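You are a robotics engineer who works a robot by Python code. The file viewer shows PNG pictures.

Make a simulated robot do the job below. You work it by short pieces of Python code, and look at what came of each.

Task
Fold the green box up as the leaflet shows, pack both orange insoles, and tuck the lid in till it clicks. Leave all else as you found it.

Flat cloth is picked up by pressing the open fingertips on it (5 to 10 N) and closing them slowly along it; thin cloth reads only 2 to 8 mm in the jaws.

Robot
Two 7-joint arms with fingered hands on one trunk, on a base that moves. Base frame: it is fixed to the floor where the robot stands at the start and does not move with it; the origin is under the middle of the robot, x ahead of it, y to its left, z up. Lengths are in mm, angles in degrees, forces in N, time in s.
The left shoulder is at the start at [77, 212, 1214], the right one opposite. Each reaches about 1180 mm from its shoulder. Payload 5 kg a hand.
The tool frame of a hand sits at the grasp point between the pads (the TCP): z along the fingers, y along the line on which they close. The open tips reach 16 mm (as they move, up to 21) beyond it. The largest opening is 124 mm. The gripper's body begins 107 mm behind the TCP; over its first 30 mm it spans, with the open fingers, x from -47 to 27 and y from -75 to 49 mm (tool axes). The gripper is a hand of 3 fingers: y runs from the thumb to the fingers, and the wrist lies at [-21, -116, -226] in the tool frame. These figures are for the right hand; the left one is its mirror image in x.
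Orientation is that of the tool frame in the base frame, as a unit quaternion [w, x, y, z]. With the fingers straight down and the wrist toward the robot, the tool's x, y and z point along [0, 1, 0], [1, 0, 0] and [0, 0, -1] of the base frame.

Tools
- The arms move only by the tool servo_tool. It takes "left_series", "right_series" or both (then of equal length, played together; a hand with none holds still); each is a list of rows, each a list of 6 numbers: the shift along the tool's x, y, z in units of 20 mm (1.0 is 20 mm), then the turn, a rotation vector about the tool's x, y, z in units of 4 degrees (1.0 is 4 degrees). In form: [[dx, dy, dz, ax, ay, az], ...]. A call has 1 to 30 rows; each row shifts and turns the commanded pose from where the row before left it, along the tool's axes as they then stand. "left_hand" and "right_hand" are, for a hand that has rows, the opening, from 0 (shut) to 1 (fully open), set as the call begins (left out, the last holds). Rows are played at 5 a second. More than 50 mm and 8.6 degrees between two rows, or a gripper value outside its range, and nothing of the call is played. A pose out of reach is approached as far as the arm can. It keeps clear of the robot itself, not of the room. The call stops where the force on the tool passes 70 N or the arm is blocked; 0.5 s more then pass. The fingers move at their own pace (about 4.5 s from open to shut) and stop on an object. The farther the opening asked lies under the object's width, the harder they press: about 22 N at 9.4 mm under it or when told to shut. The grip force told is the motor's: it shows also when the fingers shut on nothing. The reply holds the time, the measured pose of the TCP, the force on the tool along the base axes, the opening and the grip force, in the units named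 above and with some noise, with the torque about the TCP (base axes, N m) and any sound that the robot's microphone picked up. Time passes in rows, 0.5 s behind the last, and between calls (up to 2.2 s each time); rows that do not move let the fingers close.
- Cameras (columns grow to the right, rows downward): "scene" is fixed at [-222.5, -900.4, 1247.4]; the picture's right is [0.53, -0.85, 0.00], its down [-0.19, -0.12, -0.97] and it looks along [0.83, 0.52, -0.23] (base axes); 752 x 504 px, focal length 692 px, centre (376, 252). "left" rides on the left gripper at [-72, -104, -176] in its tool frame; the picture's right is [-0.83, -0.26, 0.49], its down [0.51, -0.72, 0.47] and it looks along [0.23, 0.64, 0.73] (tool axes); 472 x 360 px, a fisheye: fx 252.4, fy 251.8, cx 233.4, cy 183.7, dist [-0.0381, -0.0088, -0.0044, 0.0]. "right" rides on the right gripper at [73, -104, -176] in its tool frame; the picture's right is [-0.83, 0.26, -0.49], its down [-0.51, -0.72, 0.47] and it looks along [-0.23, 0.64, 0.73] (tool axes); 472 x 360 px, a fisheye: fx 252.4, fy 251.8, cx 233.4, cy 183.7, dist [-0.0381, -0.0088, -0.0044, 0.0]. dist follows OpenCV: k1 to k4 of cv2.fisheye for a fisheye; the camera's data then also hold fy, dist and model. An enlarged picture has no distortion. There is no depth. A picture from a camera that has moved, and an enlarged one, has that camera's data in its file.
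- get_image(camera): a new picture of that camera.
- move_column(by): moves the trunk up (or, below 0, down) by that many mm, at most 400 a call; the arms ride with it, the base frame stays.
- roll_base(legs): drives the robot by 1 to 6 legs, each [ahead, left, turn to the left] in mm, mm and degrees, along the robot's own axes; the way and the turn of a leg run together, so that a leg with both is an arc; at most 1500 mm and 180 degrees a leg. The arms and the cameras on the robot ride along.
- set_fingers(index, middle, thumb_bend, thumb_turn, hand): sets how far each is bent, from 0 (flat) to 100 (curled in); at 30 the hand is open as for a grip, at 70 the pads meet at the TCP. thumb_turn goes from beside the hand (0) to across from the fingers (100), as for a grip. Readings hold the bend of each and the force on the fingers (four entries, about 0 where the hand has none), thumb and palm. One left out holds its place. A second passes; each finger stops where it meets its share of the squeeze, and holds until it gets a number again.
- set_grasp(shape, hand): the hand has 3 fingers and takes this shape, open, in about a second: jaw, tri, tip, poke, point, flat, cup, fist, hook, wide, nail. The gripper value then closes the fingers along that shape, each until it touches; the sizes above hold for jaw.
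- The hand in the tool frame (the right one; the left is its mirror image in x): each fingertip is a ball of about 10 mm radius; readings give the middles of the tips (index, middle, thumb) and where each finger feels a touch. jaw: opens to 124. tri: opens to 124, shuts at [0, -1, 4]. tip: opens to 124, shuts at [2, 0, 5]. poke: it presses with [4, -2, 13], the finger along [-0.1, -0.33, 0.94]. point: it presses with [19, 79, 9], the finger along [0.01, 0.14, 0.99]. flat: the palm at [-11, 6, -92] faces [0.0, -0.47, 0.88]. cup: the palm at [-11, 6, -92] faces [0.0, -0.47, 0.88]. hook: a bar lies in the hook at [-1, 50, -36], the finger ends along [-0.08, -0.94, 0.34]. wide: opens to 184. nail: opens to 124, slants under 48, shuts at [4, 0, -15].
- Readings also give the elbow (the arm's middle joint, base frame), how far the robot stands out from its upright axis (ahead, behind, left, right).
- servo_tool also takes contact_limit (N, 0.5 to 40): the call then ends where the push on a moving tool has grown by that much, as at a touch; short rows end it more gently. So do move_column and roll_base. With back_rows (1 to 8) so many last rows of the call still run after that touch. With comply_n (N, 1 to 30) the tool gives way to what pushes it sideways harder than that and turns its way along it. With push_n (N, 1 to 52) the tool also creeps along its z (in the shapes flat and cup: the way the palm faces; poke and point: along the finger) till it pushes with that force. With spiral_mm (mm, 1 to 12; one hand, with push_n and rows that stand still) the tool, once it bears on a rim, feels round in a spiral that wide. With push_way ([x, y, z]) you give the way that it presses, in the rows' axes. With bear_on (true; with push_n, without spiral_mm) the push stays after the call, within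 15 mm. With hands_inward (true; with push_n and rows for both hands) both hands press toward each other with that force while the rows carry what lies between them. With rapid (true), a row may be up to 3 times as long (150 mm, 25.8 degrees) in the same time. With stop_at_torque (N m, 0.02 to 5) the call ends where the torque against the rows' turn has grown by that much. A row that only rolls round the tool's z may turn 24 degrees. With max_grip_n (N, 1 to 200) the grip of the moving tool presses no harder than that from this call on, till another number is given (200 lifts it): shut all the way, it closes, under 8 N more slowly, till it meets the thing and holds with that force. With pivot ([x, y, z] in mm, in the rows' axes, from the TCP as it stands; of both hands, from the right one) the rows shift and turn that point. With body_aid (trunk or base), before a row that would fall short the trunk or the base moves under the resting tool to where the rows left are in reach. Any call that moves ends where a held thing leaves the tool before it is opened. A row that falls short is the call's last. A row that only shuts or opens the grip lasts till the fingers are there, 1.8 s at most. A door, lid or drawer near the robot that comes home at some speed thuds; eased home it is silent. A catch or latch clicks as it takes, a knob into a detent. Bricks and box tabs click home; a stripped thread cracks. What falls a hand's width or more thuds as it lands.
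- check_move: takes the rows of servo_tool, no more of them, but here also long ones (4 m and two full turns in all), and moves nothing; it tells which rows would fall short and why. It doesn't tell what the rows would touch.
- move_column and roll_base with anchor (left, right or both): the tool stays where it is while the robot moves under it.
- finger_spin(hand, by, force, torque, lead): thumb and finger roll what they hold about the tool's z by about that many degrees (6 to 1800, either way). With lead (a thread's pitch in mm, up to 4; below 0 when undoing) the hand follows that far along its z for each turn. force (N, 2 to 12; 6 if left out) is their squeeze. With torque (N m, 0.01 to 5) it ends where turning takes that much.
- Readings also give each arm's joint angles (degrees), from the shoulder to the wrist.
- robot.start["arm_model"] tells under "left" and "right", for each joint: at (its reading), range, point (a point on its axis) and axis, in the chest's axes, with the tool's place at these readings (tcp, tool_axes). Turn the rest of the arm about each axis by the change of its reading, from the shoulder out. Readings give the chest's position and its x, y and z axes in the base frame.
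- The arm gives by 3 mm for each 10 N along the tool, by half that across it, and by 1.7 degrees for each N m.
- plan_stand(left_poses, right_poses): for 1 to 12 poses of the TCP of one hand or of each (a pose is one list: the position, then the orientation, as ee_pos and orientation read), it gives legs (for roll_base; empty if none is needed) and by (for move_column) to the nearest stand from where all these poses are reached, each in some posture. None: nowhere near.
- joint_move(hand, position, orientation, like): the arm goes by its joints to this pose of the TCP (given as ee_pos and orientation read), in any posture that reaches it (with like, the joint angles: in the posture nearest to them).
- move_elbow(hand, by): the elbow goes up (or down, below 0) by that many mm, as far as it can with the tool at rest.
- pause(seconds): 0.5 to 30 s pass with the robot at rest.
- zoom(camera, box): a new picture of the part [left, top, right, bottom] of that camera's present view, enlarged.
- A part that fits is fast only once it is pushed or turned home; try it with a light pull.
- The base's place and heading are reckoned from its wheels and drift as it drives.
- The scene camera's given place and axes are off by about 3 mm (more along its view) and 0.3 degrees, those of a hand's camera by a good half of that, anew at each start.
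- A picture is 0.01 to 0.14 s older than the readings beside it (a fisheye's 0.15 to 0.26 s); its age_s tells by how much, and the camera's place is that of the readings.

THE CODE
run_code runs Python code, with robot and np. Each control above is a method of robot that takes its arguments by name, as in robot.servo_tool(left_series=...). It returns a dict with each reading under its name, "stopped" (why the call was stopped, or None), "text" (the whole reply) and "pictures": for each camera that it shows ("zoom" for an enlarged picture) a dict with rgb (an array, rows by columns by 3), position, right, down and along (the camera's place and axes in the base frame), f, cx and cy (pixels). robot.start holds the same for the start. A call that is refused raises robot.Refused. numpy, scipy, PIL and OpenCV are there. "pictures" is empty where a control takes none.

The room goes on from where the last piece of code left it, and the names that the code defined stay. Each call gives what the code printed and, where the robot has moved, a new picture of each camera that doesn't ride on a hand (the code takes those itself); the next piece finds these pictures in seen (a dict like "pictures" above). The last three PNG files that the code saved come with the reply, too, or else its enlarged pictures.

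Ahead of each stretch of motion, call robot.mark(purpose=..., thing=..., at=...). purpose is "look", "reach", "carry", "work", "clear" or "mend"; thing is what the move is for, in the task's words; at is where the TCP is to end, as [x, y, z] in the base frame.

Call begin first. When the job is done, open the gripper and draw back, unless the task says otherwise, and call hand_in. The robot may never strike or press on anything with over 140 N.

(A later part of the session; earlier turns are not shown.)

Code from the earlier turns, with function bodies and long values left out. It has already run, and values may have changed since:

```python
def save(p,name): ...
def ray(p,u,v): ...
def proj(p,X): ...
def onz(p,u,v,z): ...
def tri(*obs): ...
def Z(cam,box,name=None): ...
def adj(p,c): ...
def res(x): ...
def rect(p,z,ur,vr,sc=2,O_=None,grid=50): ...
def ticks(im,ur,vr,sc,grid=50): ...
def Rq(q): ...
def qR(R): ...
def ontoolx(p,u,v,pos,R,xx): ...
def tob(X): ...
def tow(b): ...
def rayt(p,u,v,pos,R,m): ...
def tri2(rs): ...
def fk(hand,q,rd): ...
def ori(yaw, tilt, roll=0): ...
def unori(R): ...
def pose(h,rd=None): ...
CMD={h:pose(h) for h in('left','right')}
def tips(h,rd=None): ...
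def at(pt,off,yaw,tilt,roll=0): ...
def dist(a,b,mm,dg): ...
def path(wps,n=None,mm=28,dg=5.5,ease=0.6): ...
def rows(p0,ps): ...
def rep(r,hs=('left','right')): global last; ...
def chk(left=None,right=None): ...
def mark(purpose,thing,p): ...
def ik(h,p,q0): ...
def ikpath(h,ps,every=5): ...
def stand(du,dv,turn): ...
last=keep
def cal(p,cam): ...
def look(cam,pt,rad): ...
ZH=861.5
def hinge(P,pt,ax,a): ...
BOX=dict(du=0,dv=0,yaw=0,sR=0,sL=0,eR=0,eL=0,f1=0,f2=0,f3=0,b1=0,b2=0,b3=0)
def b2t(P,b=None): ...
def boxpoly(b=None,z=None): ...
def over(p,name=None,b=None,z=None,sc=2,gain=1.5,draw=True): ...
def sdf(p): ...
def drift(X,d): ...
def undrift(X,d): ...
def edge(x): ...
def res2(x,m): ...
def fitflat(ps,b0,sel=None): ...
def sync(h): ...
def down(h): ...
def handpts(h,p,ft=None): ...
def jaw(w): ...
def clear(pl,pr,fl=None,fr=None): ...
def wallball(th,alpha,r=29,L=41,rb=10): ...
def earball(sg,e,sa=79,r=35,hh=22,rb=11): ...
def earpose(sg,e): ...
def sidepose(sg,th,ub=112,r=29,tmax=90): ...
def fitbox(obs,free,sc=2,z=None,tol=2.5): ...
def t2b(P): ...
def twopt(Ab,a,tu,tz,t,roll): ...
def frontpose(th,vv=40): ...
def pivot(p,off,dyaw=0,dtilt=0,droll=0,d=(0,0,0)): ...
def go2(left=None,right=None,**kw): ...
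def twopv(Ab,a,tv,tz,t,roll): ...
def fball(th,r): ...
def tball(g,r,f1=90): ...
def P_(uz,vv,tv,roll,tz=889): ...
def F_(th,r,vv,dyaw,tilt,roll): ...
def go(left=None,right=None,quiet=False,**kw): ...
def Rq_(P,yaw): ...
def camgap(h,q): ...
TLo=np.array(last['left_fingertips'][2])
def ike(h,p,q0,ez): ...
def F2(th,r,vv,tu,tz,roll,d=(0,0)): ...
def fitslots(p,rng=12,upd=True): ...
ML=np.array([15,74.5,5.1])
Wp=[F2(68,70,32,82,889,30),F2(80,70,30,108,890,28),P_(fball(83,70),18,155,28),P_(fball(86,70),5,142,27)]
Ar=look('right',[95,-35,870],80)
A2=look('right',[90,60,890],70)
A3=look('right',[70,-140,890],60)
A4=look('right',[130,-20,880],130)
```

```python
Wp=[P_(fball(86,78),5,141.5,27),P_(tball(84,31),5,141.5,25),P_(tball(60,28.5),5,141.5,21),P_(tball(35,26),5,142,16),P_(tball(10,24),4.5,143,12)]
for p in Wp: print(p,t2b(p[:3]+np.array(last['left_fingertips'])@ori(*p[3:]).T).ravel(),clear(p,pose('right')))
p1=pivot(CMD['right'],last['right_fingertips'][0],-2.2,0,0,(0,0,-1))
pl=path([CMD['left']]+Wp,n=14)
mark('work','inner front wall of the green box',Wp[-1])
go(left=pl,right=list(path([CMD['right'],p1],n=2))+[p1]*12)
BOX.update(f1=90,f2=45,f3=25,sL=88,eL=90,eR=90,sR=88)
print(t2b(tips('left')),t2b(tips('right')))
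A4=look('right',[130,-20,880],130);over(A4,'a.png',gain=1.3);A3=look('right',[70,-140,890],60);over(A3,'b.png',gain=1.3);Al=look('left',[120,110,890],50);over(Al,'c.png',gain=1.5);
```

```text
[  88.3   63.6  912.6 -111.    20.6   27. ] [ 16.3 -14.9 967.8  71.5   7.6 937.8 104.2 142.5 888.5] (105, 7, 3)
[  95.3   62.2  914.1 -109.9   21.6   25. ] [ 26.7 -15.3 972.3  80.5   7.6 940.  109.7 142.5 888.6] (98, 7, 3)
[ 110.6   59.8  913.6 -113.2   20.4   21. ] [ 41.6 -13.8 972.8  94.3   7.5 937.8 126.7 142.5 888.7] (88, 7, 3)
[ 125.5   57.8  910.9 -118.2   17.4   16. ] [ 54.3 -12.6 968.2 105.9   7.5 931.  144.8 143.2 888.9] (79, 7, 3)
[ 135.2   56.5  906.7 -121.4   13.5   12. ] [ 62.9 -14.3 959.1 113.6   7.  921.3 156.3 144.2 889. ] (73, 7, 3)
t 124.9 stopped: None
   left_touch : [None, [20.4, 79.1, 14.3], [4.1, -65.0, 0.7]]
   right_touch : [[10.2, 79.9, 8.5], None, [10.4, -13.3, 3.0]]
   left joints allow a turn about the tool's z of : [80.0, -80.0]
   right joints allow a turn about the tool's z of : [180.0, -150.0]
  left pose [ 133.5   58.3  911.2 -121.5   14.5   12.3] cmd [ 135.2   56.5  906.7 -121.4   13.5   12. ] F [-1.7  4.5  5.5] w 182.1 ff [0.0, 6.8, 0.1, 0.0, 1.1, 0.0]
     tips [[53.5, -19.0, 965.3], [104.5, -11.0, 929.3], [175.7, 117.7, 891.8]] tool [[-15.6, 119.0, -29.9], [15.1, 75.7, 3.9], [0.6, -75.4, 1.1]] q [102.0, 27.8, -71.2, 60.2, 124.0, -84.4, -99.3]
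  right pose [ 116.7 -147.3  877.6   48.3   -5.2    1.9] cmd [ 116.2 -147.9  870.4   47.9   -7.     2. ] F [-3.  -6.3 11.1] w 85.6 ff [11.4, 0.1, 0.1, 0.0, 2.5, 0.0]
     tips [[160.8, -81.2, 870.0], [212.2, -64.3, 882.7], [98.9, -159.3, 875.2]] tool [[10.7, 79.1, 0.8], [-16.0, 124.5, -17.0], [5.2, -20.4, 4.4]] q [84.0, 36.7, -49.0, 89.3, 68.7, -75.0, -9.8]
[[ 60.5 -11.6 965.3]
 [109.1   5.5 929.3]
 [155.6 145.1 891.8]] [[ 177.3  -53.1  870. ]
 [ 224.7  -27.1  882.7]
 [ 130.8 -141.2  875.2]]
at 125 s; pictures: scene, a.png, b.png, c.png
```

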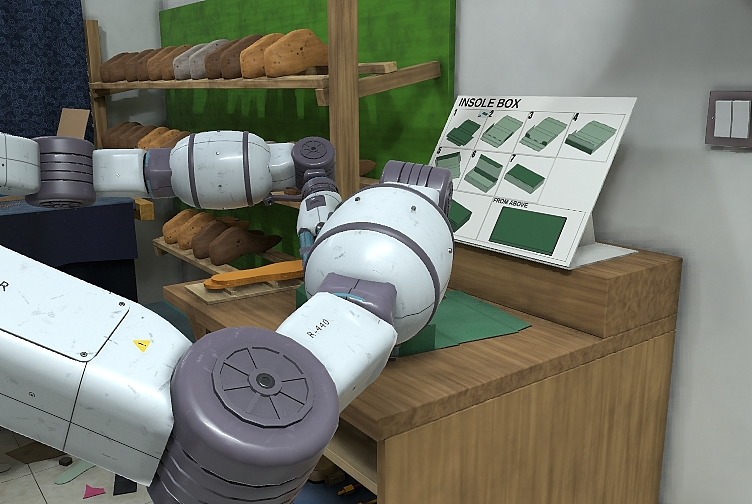

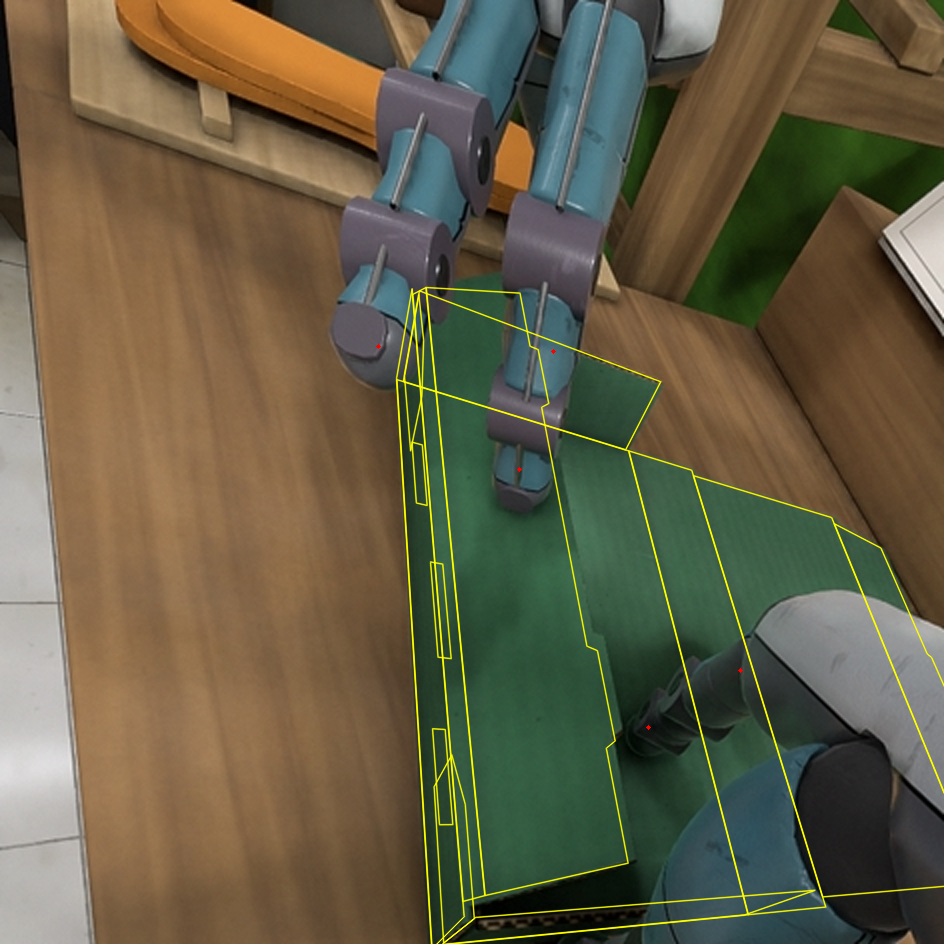

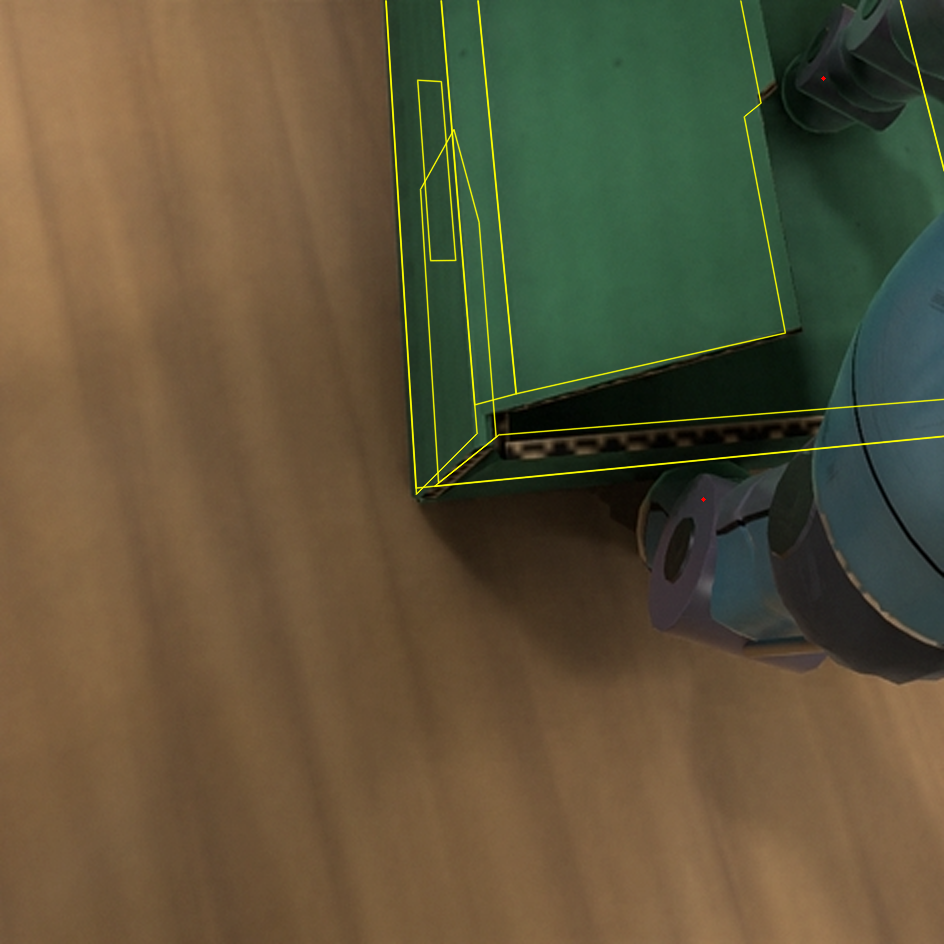

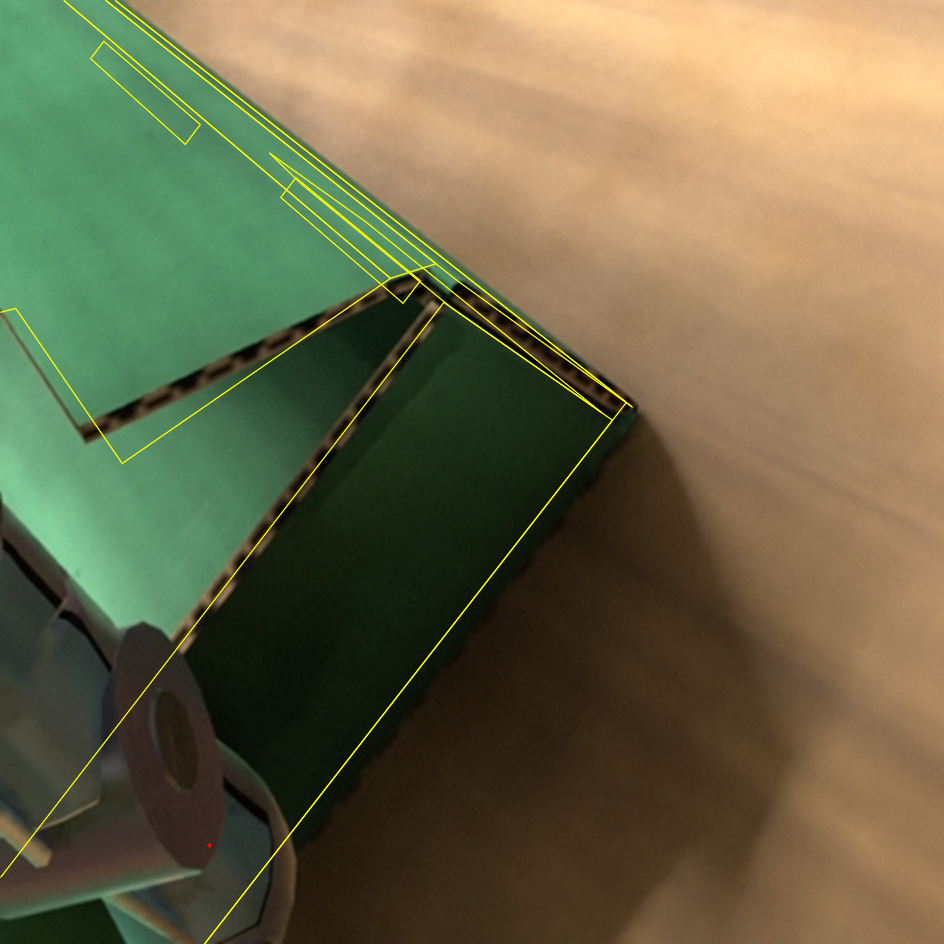

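```python
Wp=[P_((119,ZH+52),4,143.5,12),P_((122,ZH+43),4,144.5,12)]
for p in Wp: print(p,t2b(p[:3]+np.array(last['left_fingertips'])@ori(*p[3:]).T).ravel(),clear(p,pose('right')))
go(left=path([CMD['left']]+Wp,n=6))
BOX.update(f2=54,f3=52)
print(t2b(tips('left')),t2b(tips('right')),camgap('left',last['left_joint angles']))
A4=look('right',[130,-20,880],130);over(A4,'a.png',gain=1.3);A3=look('right',[70,-140,890],60);over(A3,'b.png',gain=1.3);Al=look('left',[120,110,890],50);over(Al,'c.png',gain=1.5);
```

```text
[ 143.2   55.1  902.5 -122.8   10.1   12. ] [ 68.9 -16.2 948.5 118.5   3.2 914.9 166.5 144.8 888.6] (66, 7, 4)
[ 146.6   54.9  898.  -123.7    6.5   12. ] [ 71.  -17.9 937.1 121.4   3.1 905.8 170.3 145.8 888.7] (63, 7, 4)
t 126.3 stopped: None
   left_touch : [None, [11.6, 81.8, 15.3], [3.1, -64.2, -5.2]]
   right_touch : [[9.4, 80.0, 8.3], None, [9.7, -12.9, 3.6]]
   left joints allow a turn about the tool's z of : [90.0, -250.0]
  left pose [ 145.1   54.4  903.2 -123.6    7.9   12.6] cmd [ 146.6   54.9  898.  -123.7    6.5   12. ] F [-3.1  1.4  6.8] w 182.2 ff [0.0, 6.4, 0.0, 0.0, 0.8, 0.0]
     tips [[61.0, -26.3, 944.7], [114.1, -18.0, 913.3], [188.9, 114.8, 892.2]] tool [[-15.6, 119.0, -29.9], [16.2, 77.6, 4.0], [0.6, -75.4, 1.1]] q [103.7, 26.5, -73.3, 60.0, 119.0, -83.5, -99.1]
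  right pose [ 116.6 -147.3  877.6   48.2   -5.3    1.9] cmd [ 116.2 -147.9  870.4   47.9   -7.     2. ] F [-2.8 -5.6 12.1] w 85.5 ff [11.4, 0.0, 0.1, 0.0, 1.7, 0.0]
     tips [[160.9, -81.4, 869.8], [212.3, -64.6, 882.5], [98.8, -159.2, 875.3]] tool [[10.7, 79.1, 0.8], [-16.0, 124.5, -17.0], [5.2, -20.4, 4.4]] q [84.1, 36.7, -49.0, 89.3, 68.7, -75.0, -9.8]
[[ 69.2 -17.4 944.7]
 [119.9   0.5 913.3]
 [169.1 144.7 892.2]] [[ 177.4  -53.3  869.8]
 [ 224.9  -27.4  882.5]
 [ 130.6 -141.2  875.3]] -3.112974860630942
at 126 s; pictures: scene, a.png, b.png, c.png
```

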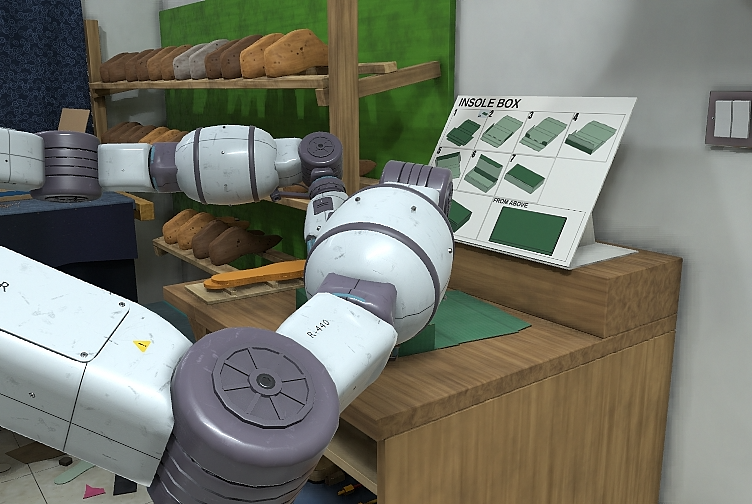

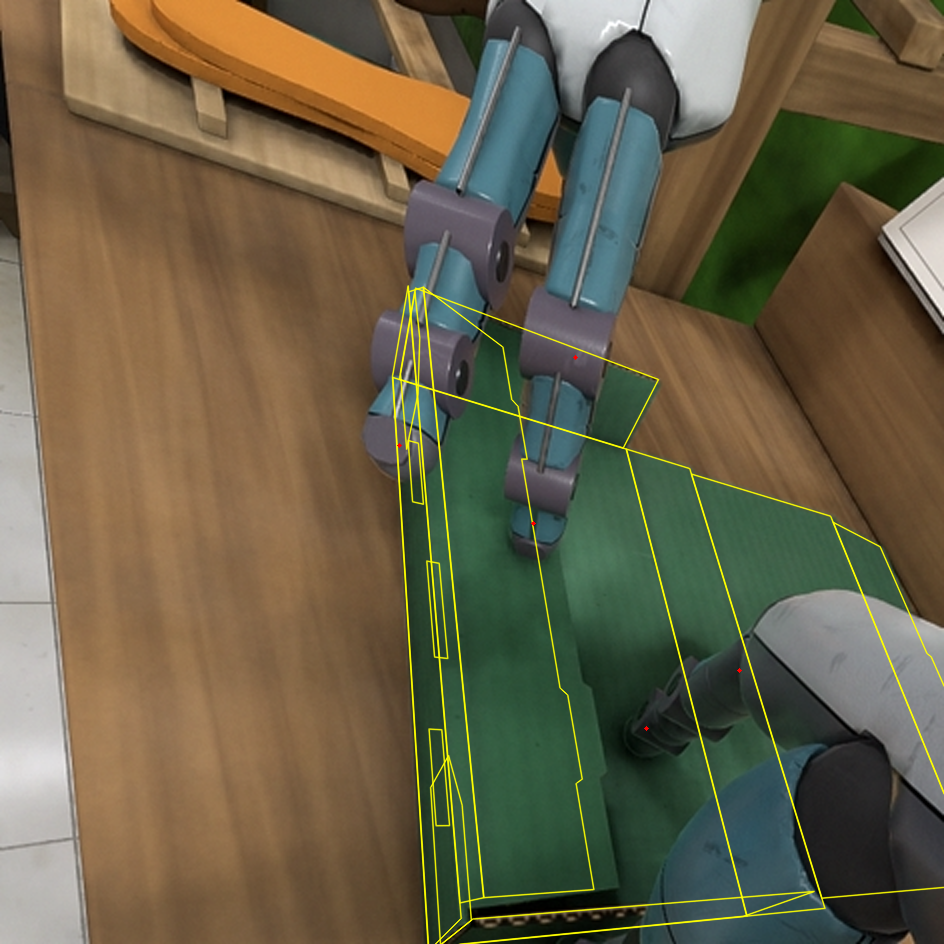

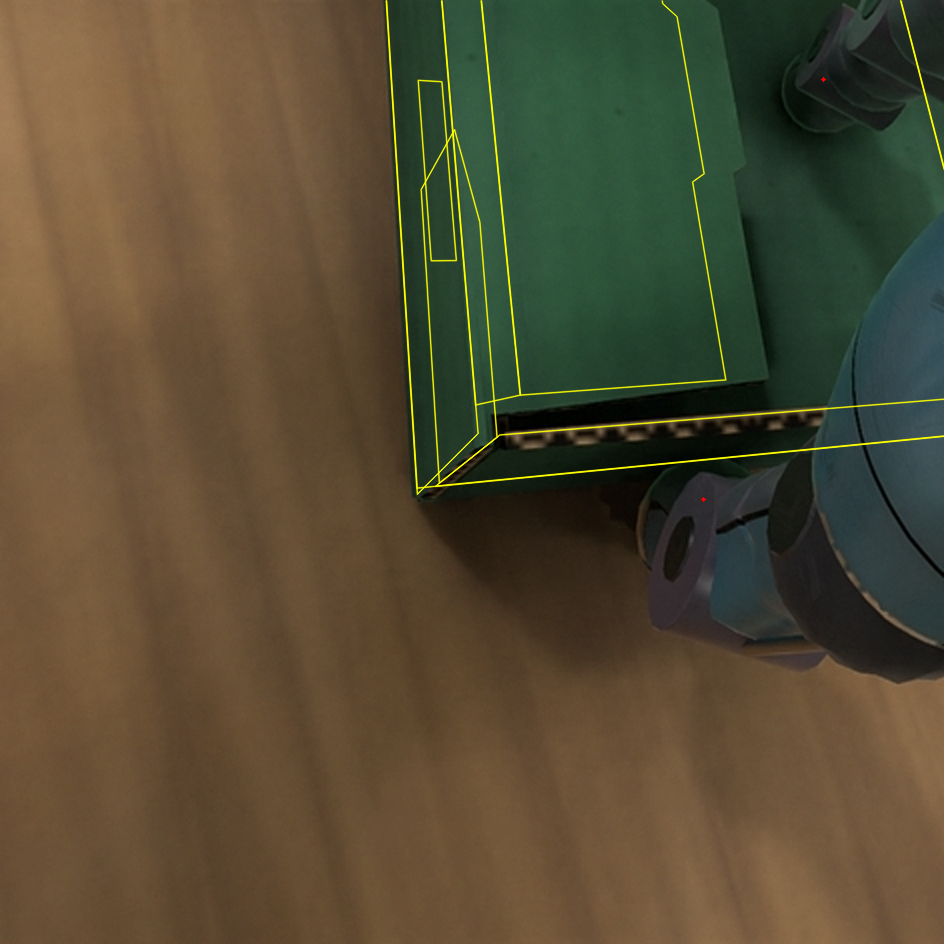

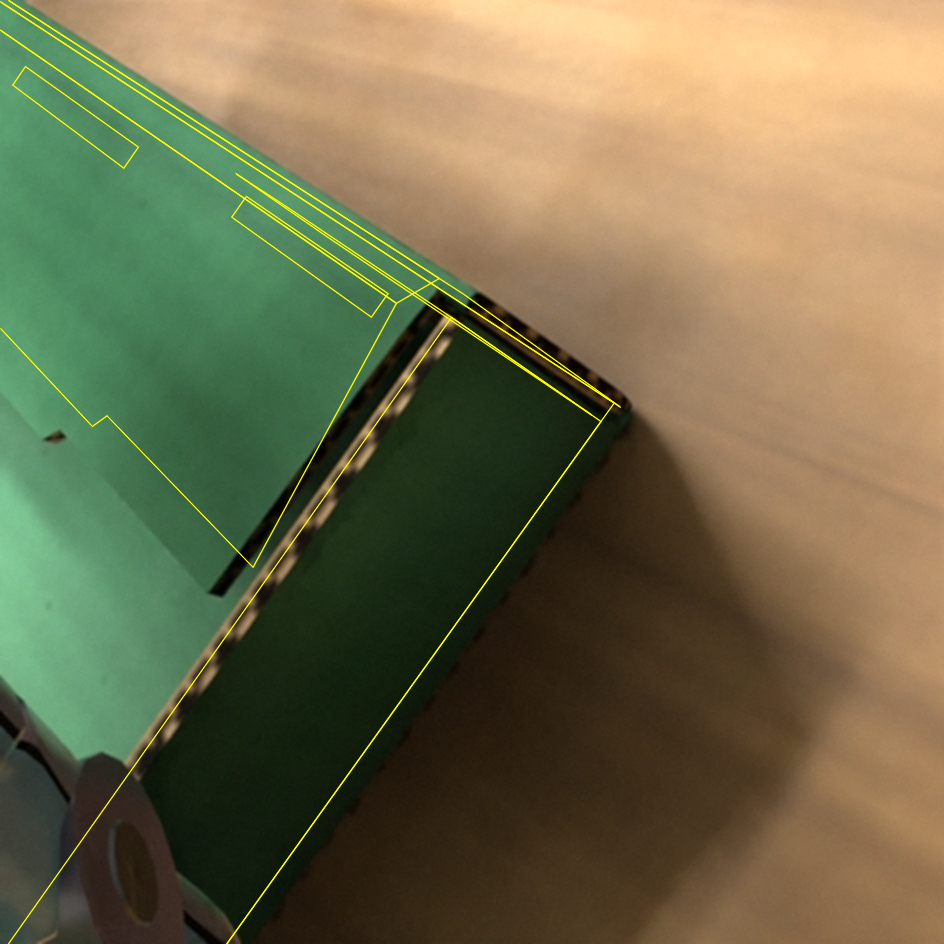

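```python
BOX.update(f2=88,f3=6,f1=91)
def Rb(u,v,h,dyaw,tilt,roll=0): return np.r_[b2t([u,v,ZH+h]),BOX['yaw']+dyaw,tilt,roll]
Rpp=Rb(95,-74,72,6,18)
print(clear(pose('left'),Rpp,fr=jaw(40)),clear(pose('left'),Rb(95,-74,40,4,20),fr=jaw(35)),clear(pose('left'),Rb(89,-74,24,2,0),fr=jaw(9)))
c=CMD['right'].copy();cl=CMD['left']+[0,0,-2,0,0,0]
mark('reach','inner front wall of the green box',Rpp)
up=c+[3,-4,62,0,3,0]
go2(left=[cl]*6,right=path([c,c+[1,-2,20,0,1,0],up],n=6),rh=0.75)
A4=look('right',[130,-40,880],130);over(A4,'a.png',gain=1.3);Al=look('left',[120,110,890],50);over(Al,'c.png',gain=1.5);
```

```text
(38, 4, 1) (34, 4, 0) (26, 4, 0)
t 127.9 stopped: stopped in row 4 (left hand): the held thing left the tool; the commanded pose is now the measured one
   left_touch : [None, [12.2, 81.3, 14.3], [4.7, -62.8, -6.7]]
   left joints allow a turn about the tool's z of : [80.0, -250.0]
   right joints allow a turn about the tool's z of : [180.0, -150.0]
   stopped in row 4 (left hand) : the held thing left the tool; the commanded pose is now the measured one
t 129.4 stopped: None
   left_touch : [None, [11.9, 81.0, 15.5], [5.5, -62.1, -11.6]]
   left joints allow a turn about the tool's z of : [90.0, -250.0]
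   right joints allow a turn about the tool's z of : [180.0, -150.0]
t 129.4 stopped: None
   left_touch : [None, [11.9, 81.0, 15.5], [5.5, -62.1, -11.6]]
   left joints allow a turn about the tool's z of : [90.0, -250.0]
   right joints allow a turn about the tool's z of : [180.0, -150.0]
  left pose [ 146.9   53.6  898.3 -123.5    6.9   12. ] cmd [ 146.6   54.9  896.  -123.7    6.5   12. ] F [-1.1  0.2  6.6] w 182.0 ff [0.0, 5.4, 0.0, 0.0, 0.4, 0.0]
     tips [[63.4, -28.5, 938.2], [117.2, -18.8, 907.4], [190.3, 114.5, 888.4]] tool [[-15.6, 119.0, -29.9], [16.7, 76.9, 3.6], [0.6, -75.4, 1.1]] q [103.6, 26.5, -73.6, 60.5, 118.0, -83.0, -98.2]
  right pose [ 121.2 -151.8  929.5   47.9   -4.     2. ] cmd [ 119.2 -151.9  932.4   47.9   -4.     2. ] F [ 0.6  0.8 -0.3] w 93.5 ff [0.0, 0.0, 0.0, 0.0, 0.0, 0.0]
     tips [[151.9, -104.2, 920.9], [168.9, -120.1, 920.4], [82.5, -194.2, 930.1]] tool [[8.8, 56.4, 5.0], [-14.5, 56.0, 4.7], [0.3, -57.3, 3.4]] q [86.9, 37.1, -47.0, 90.4, 70.3, -78.0, -8.6]
at 129 s; pictures: scene, a.png, c.png
```

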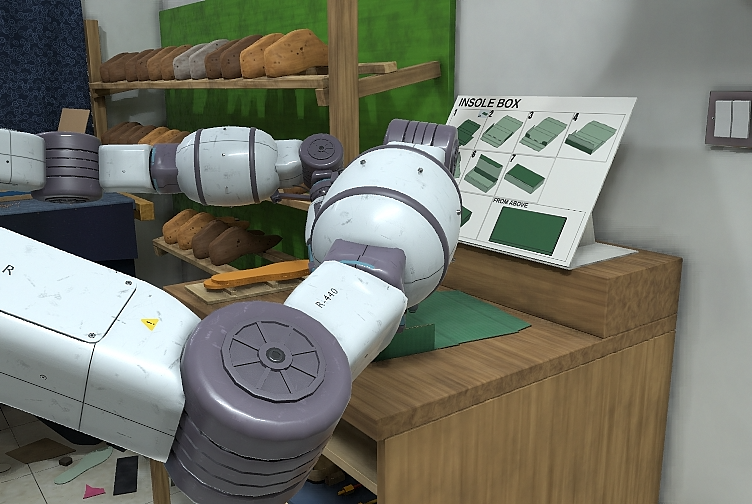

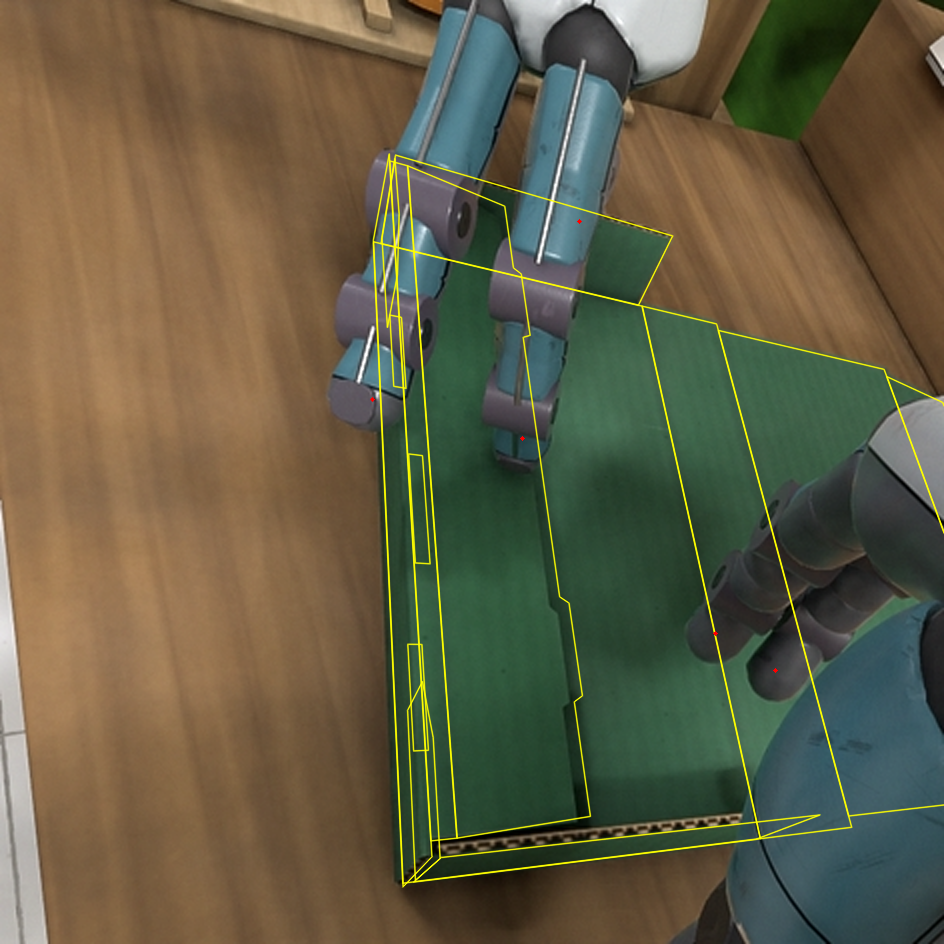

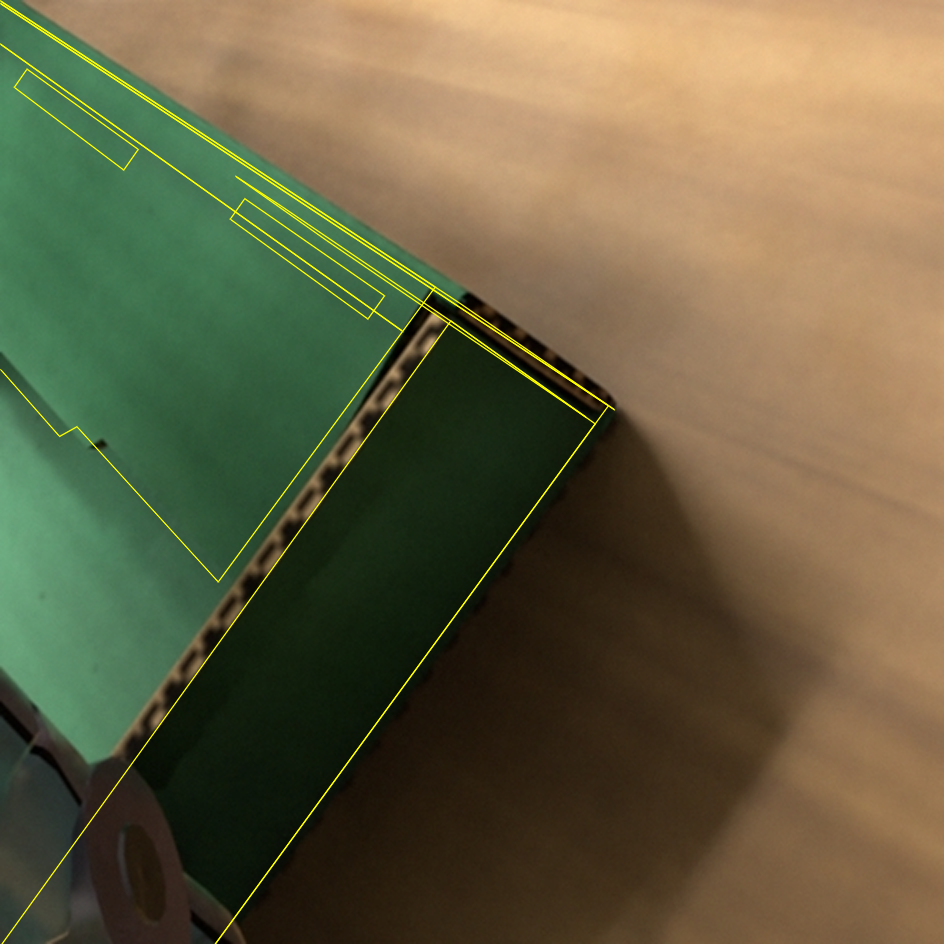

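```python
BOX.update(f3=16,du=-5.8,dv=-24.5)
T27=np.array([0,-24,4.])
def Rt(u,h,tilt,v=-72,dyaw=2): return at(b2t([u,v,ZH+h]),T27,BOX['yaw']+dyaw,tilt)
go2(right=path([CMD['right'],Rt(70,62,16,v=-84,dyaw=14),Rt(70,50,22,v=-73,dyaw=3),Rt(71,35,24)],n=17),rh=27/124,left=[cl]*17)
print(t2b(tips('right')))
A3=look('right',[90,-90,890],60);over(A3,'b.png',gain=1.3);over(look('scene',[80,-100,895],50),'a.png',sc=1.4);over(look('left',[80,-90,895],50),'c.png');
```

```text
t 133.2 stopped: None
   left_touch : [None, [12.2, 80.6, 14.2], [5.1, -61.0, -10.9]]
   left joints allow a turn about the tool's z of : [90.0, -250.0]
   right joints allow a turn about the tool's z of : [90.0, -260.0]
t 133.2 stopped: None
   left_touch : [None, [12.2, 80.6, 14.2], [5.1, -61.0, -10.9]]
   left joints allow a turn about the tool's z of : [90.0, -250.0]
   right joints allow a turn about the tool's z of : [90.0, -260.0]
  left pose [ 147.6   54.5  897.8 -123.5    6.8   12. ] cmd [ 146.6   54.9  896.  -123.7    6.5   12. ] F [-0.4  0.6  5.9] w 182.0 ff [0.0, 5.2, 0.1, 0.1, 0.5, 0.0]
     tips [[64.0, -27.7, 937.3], [119.1, -17.0, 906.2], [191.0, 115.4, 888.1]] tool [[-15.6, 119.0, -29.9], [17.1, 75.4, 4.0], [0.6, -75.4, 1.1]] q [103.7, 26.5, -73.6, 60.6, 117.9, -82.9, -98.1]
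  right pose [ 75.7 -85.9 907.6  -8.7  23.9  -0. ] cmd [ 73.4 -83.9 909.9  -8.5  24.    0. ] F [ 0.2 -0.  -1. ] w 25.3 ff [0.1, 0.0, 0.0, 0.0, 0.0, 0.0]
     tips [[99.8, -81.1, 911.8], [96.5, -104.5, 911.5], [54.6, -82.8, 893.8]] tool [[8.4, 22.9, 5.5], [-15.2, 23.0, 5.9], [-0.1, -25.0, 4.0]] q [70.5, 31.8, -51.7, 118.0, -0.8, -87.5, 62.1]
[[116.7 -63.8 911.8]
 [117.7 -87.3 911.5]
 [ 72.6 -73.6 893.8]]
at 133 s; pictures: scene, b.png, a.png, c.png
```

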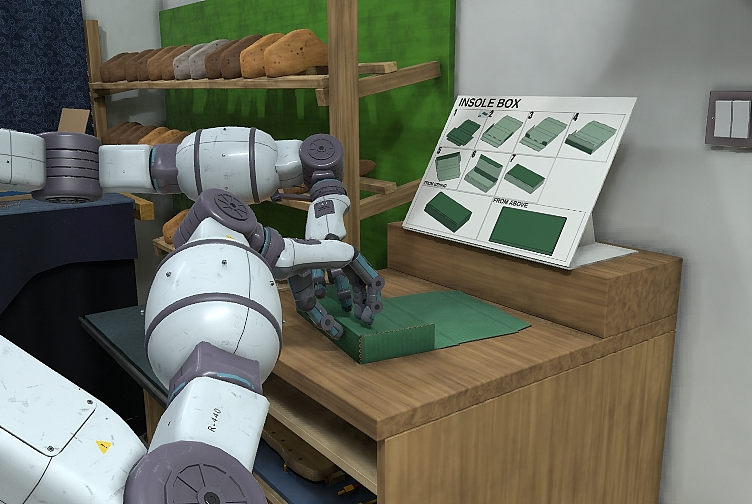

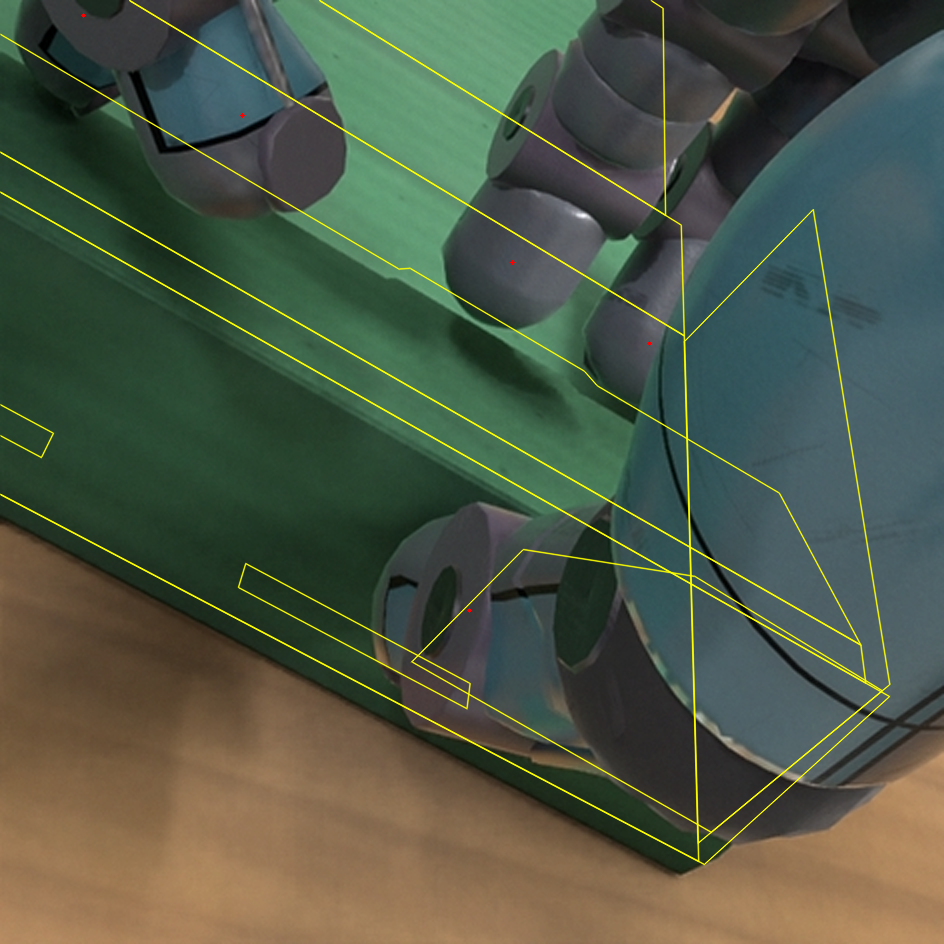

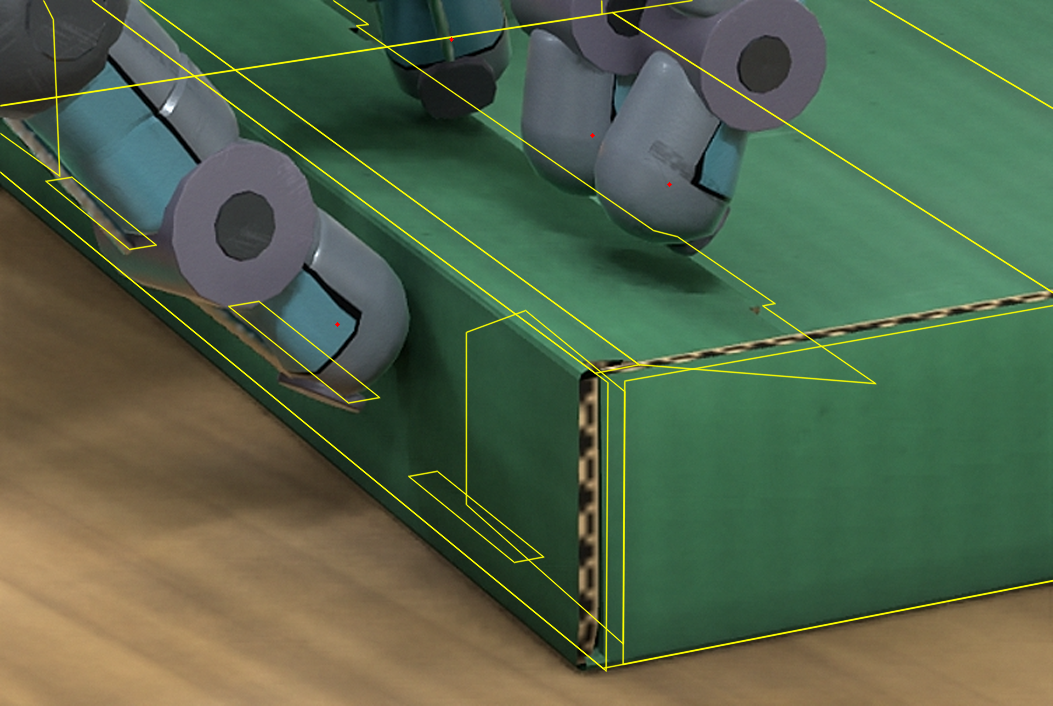

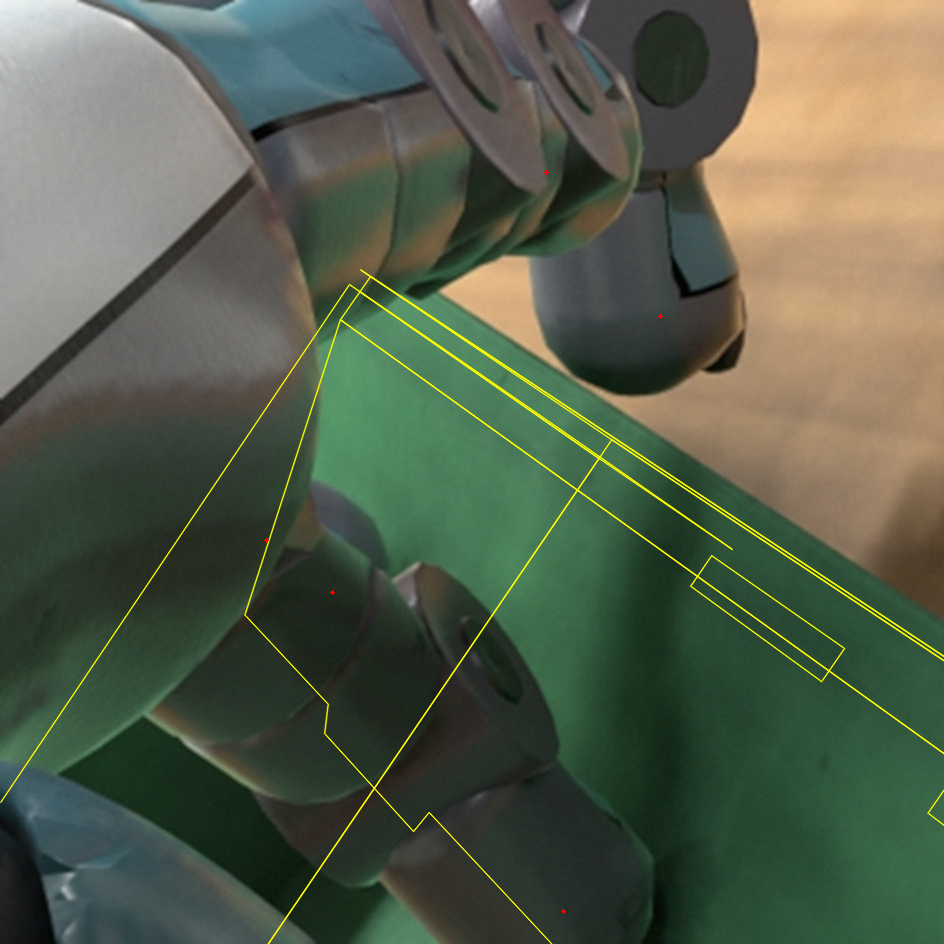

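```python
mark('work','inner front wall of the green box',Rb(89,-72,22,2,0))
go2(right=path([CMD['right'],Rt(72,31,22),Rt(72,28,10),Rt(72,26,0)],n=8),left=[cl]*8)
print(t2b(tips('right')));BOX.update(f3=48)
A3=look('right',[90,-90,890],60);over(A3,'b.png',gain=1.3);over(look('scene',[80,-100,895],50),'a.png',sc=1.4);over(look('left',[120,110,890],50),'c.png');
```

```text
t 135.3 stopped: stopped in row 7 (left hand): the held thing left the tool; the commanded pose is now the measured one
   right_touch : [None, [-10.7, 22.0, 16.8], [-0.5, -16.4, 4.1]]
   left joints allow a turn about the tool's z of : [90.0, -250.0]
   right joints allow a turn about the tool's z of : [30.0, -230.0]
   stopped in row 7 (left hand) : the held thing left the tool; the commanded pose is now the measured one
t 136.8 stopped: None
   left_touch : [None, None, [5.2, -61.4, -10.2]]
   right_touch : [None, [-10.7, 20.1, 15.0], [-0.2, -13.9, 3.3]]
   left joints allow a turn about the tool's z of : [90.0, -250.0]
   right joints allow a turn about the tool's z of : [30.0, -230.0]
t 136.8 stopped: None
   left_touch : [None, None, [5.2, -61.4, -10.2]]
   right_touch : [None, [-10.7, 20.1, 15.0], [-0.2, -13.9, 3.3]]
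   left joints allow a turn about the tool's z of : [90.0, -250.0]
   right joints allow a turn about the tool's z of : [30.0, -230.0]
  left pose [ 145.    53.   896.7 -123.5    6.5   11.7] cmd [ 146.6   54.9  896.  -123.7    6.5   12. ] F [-0.6  0.3 -0.5] w 182.3 ff [0.1, 0.1, 0.0, 0.0, 0.8, 0.1]
     tips [[61.6, -29.5, 935.8], [117.7, -17.1, 903.1], [188.2, 113.1, 887.6]] tool [[-15.6, 119.0, -29.9], [16.9, 73.4, 5.3], [1.0, -74.6, 1.0]] q [103.6, 26.4, -73.7, 60.8, 117.6, -82.8, -97.7]
  right pose [ 78.5 -84.4 892.5  -8.6  -0.1  -0.1] cmd [ 78.1 -84.6 891.5  -8.5  -0.    0. ] F [ 2.1 -0.2  4.5] w 29.1 ff [0.1, 6.3, 0.0, 0.1, 1.2, 0.0]
     tips [[101.7, -80.0, 887.7], [99.1, -103.2, 888.1], [55.0, -80.3, 890.1]] tool [[7.8, 22.3, 4.8], [-15.5, 23.2, 4.4], [0.5, -23.8, 2.4]] q [75.7, 27.0, -45.6, 107.4, 22.7, -97.9, 54.3]
[[118.4 -62.3 887.7]
 [120.1 -85.6 888.1]
 [ 72.5 -71.2 890.1]]
at 137 s; pictures: scene, b.png, a.png, c.png
```

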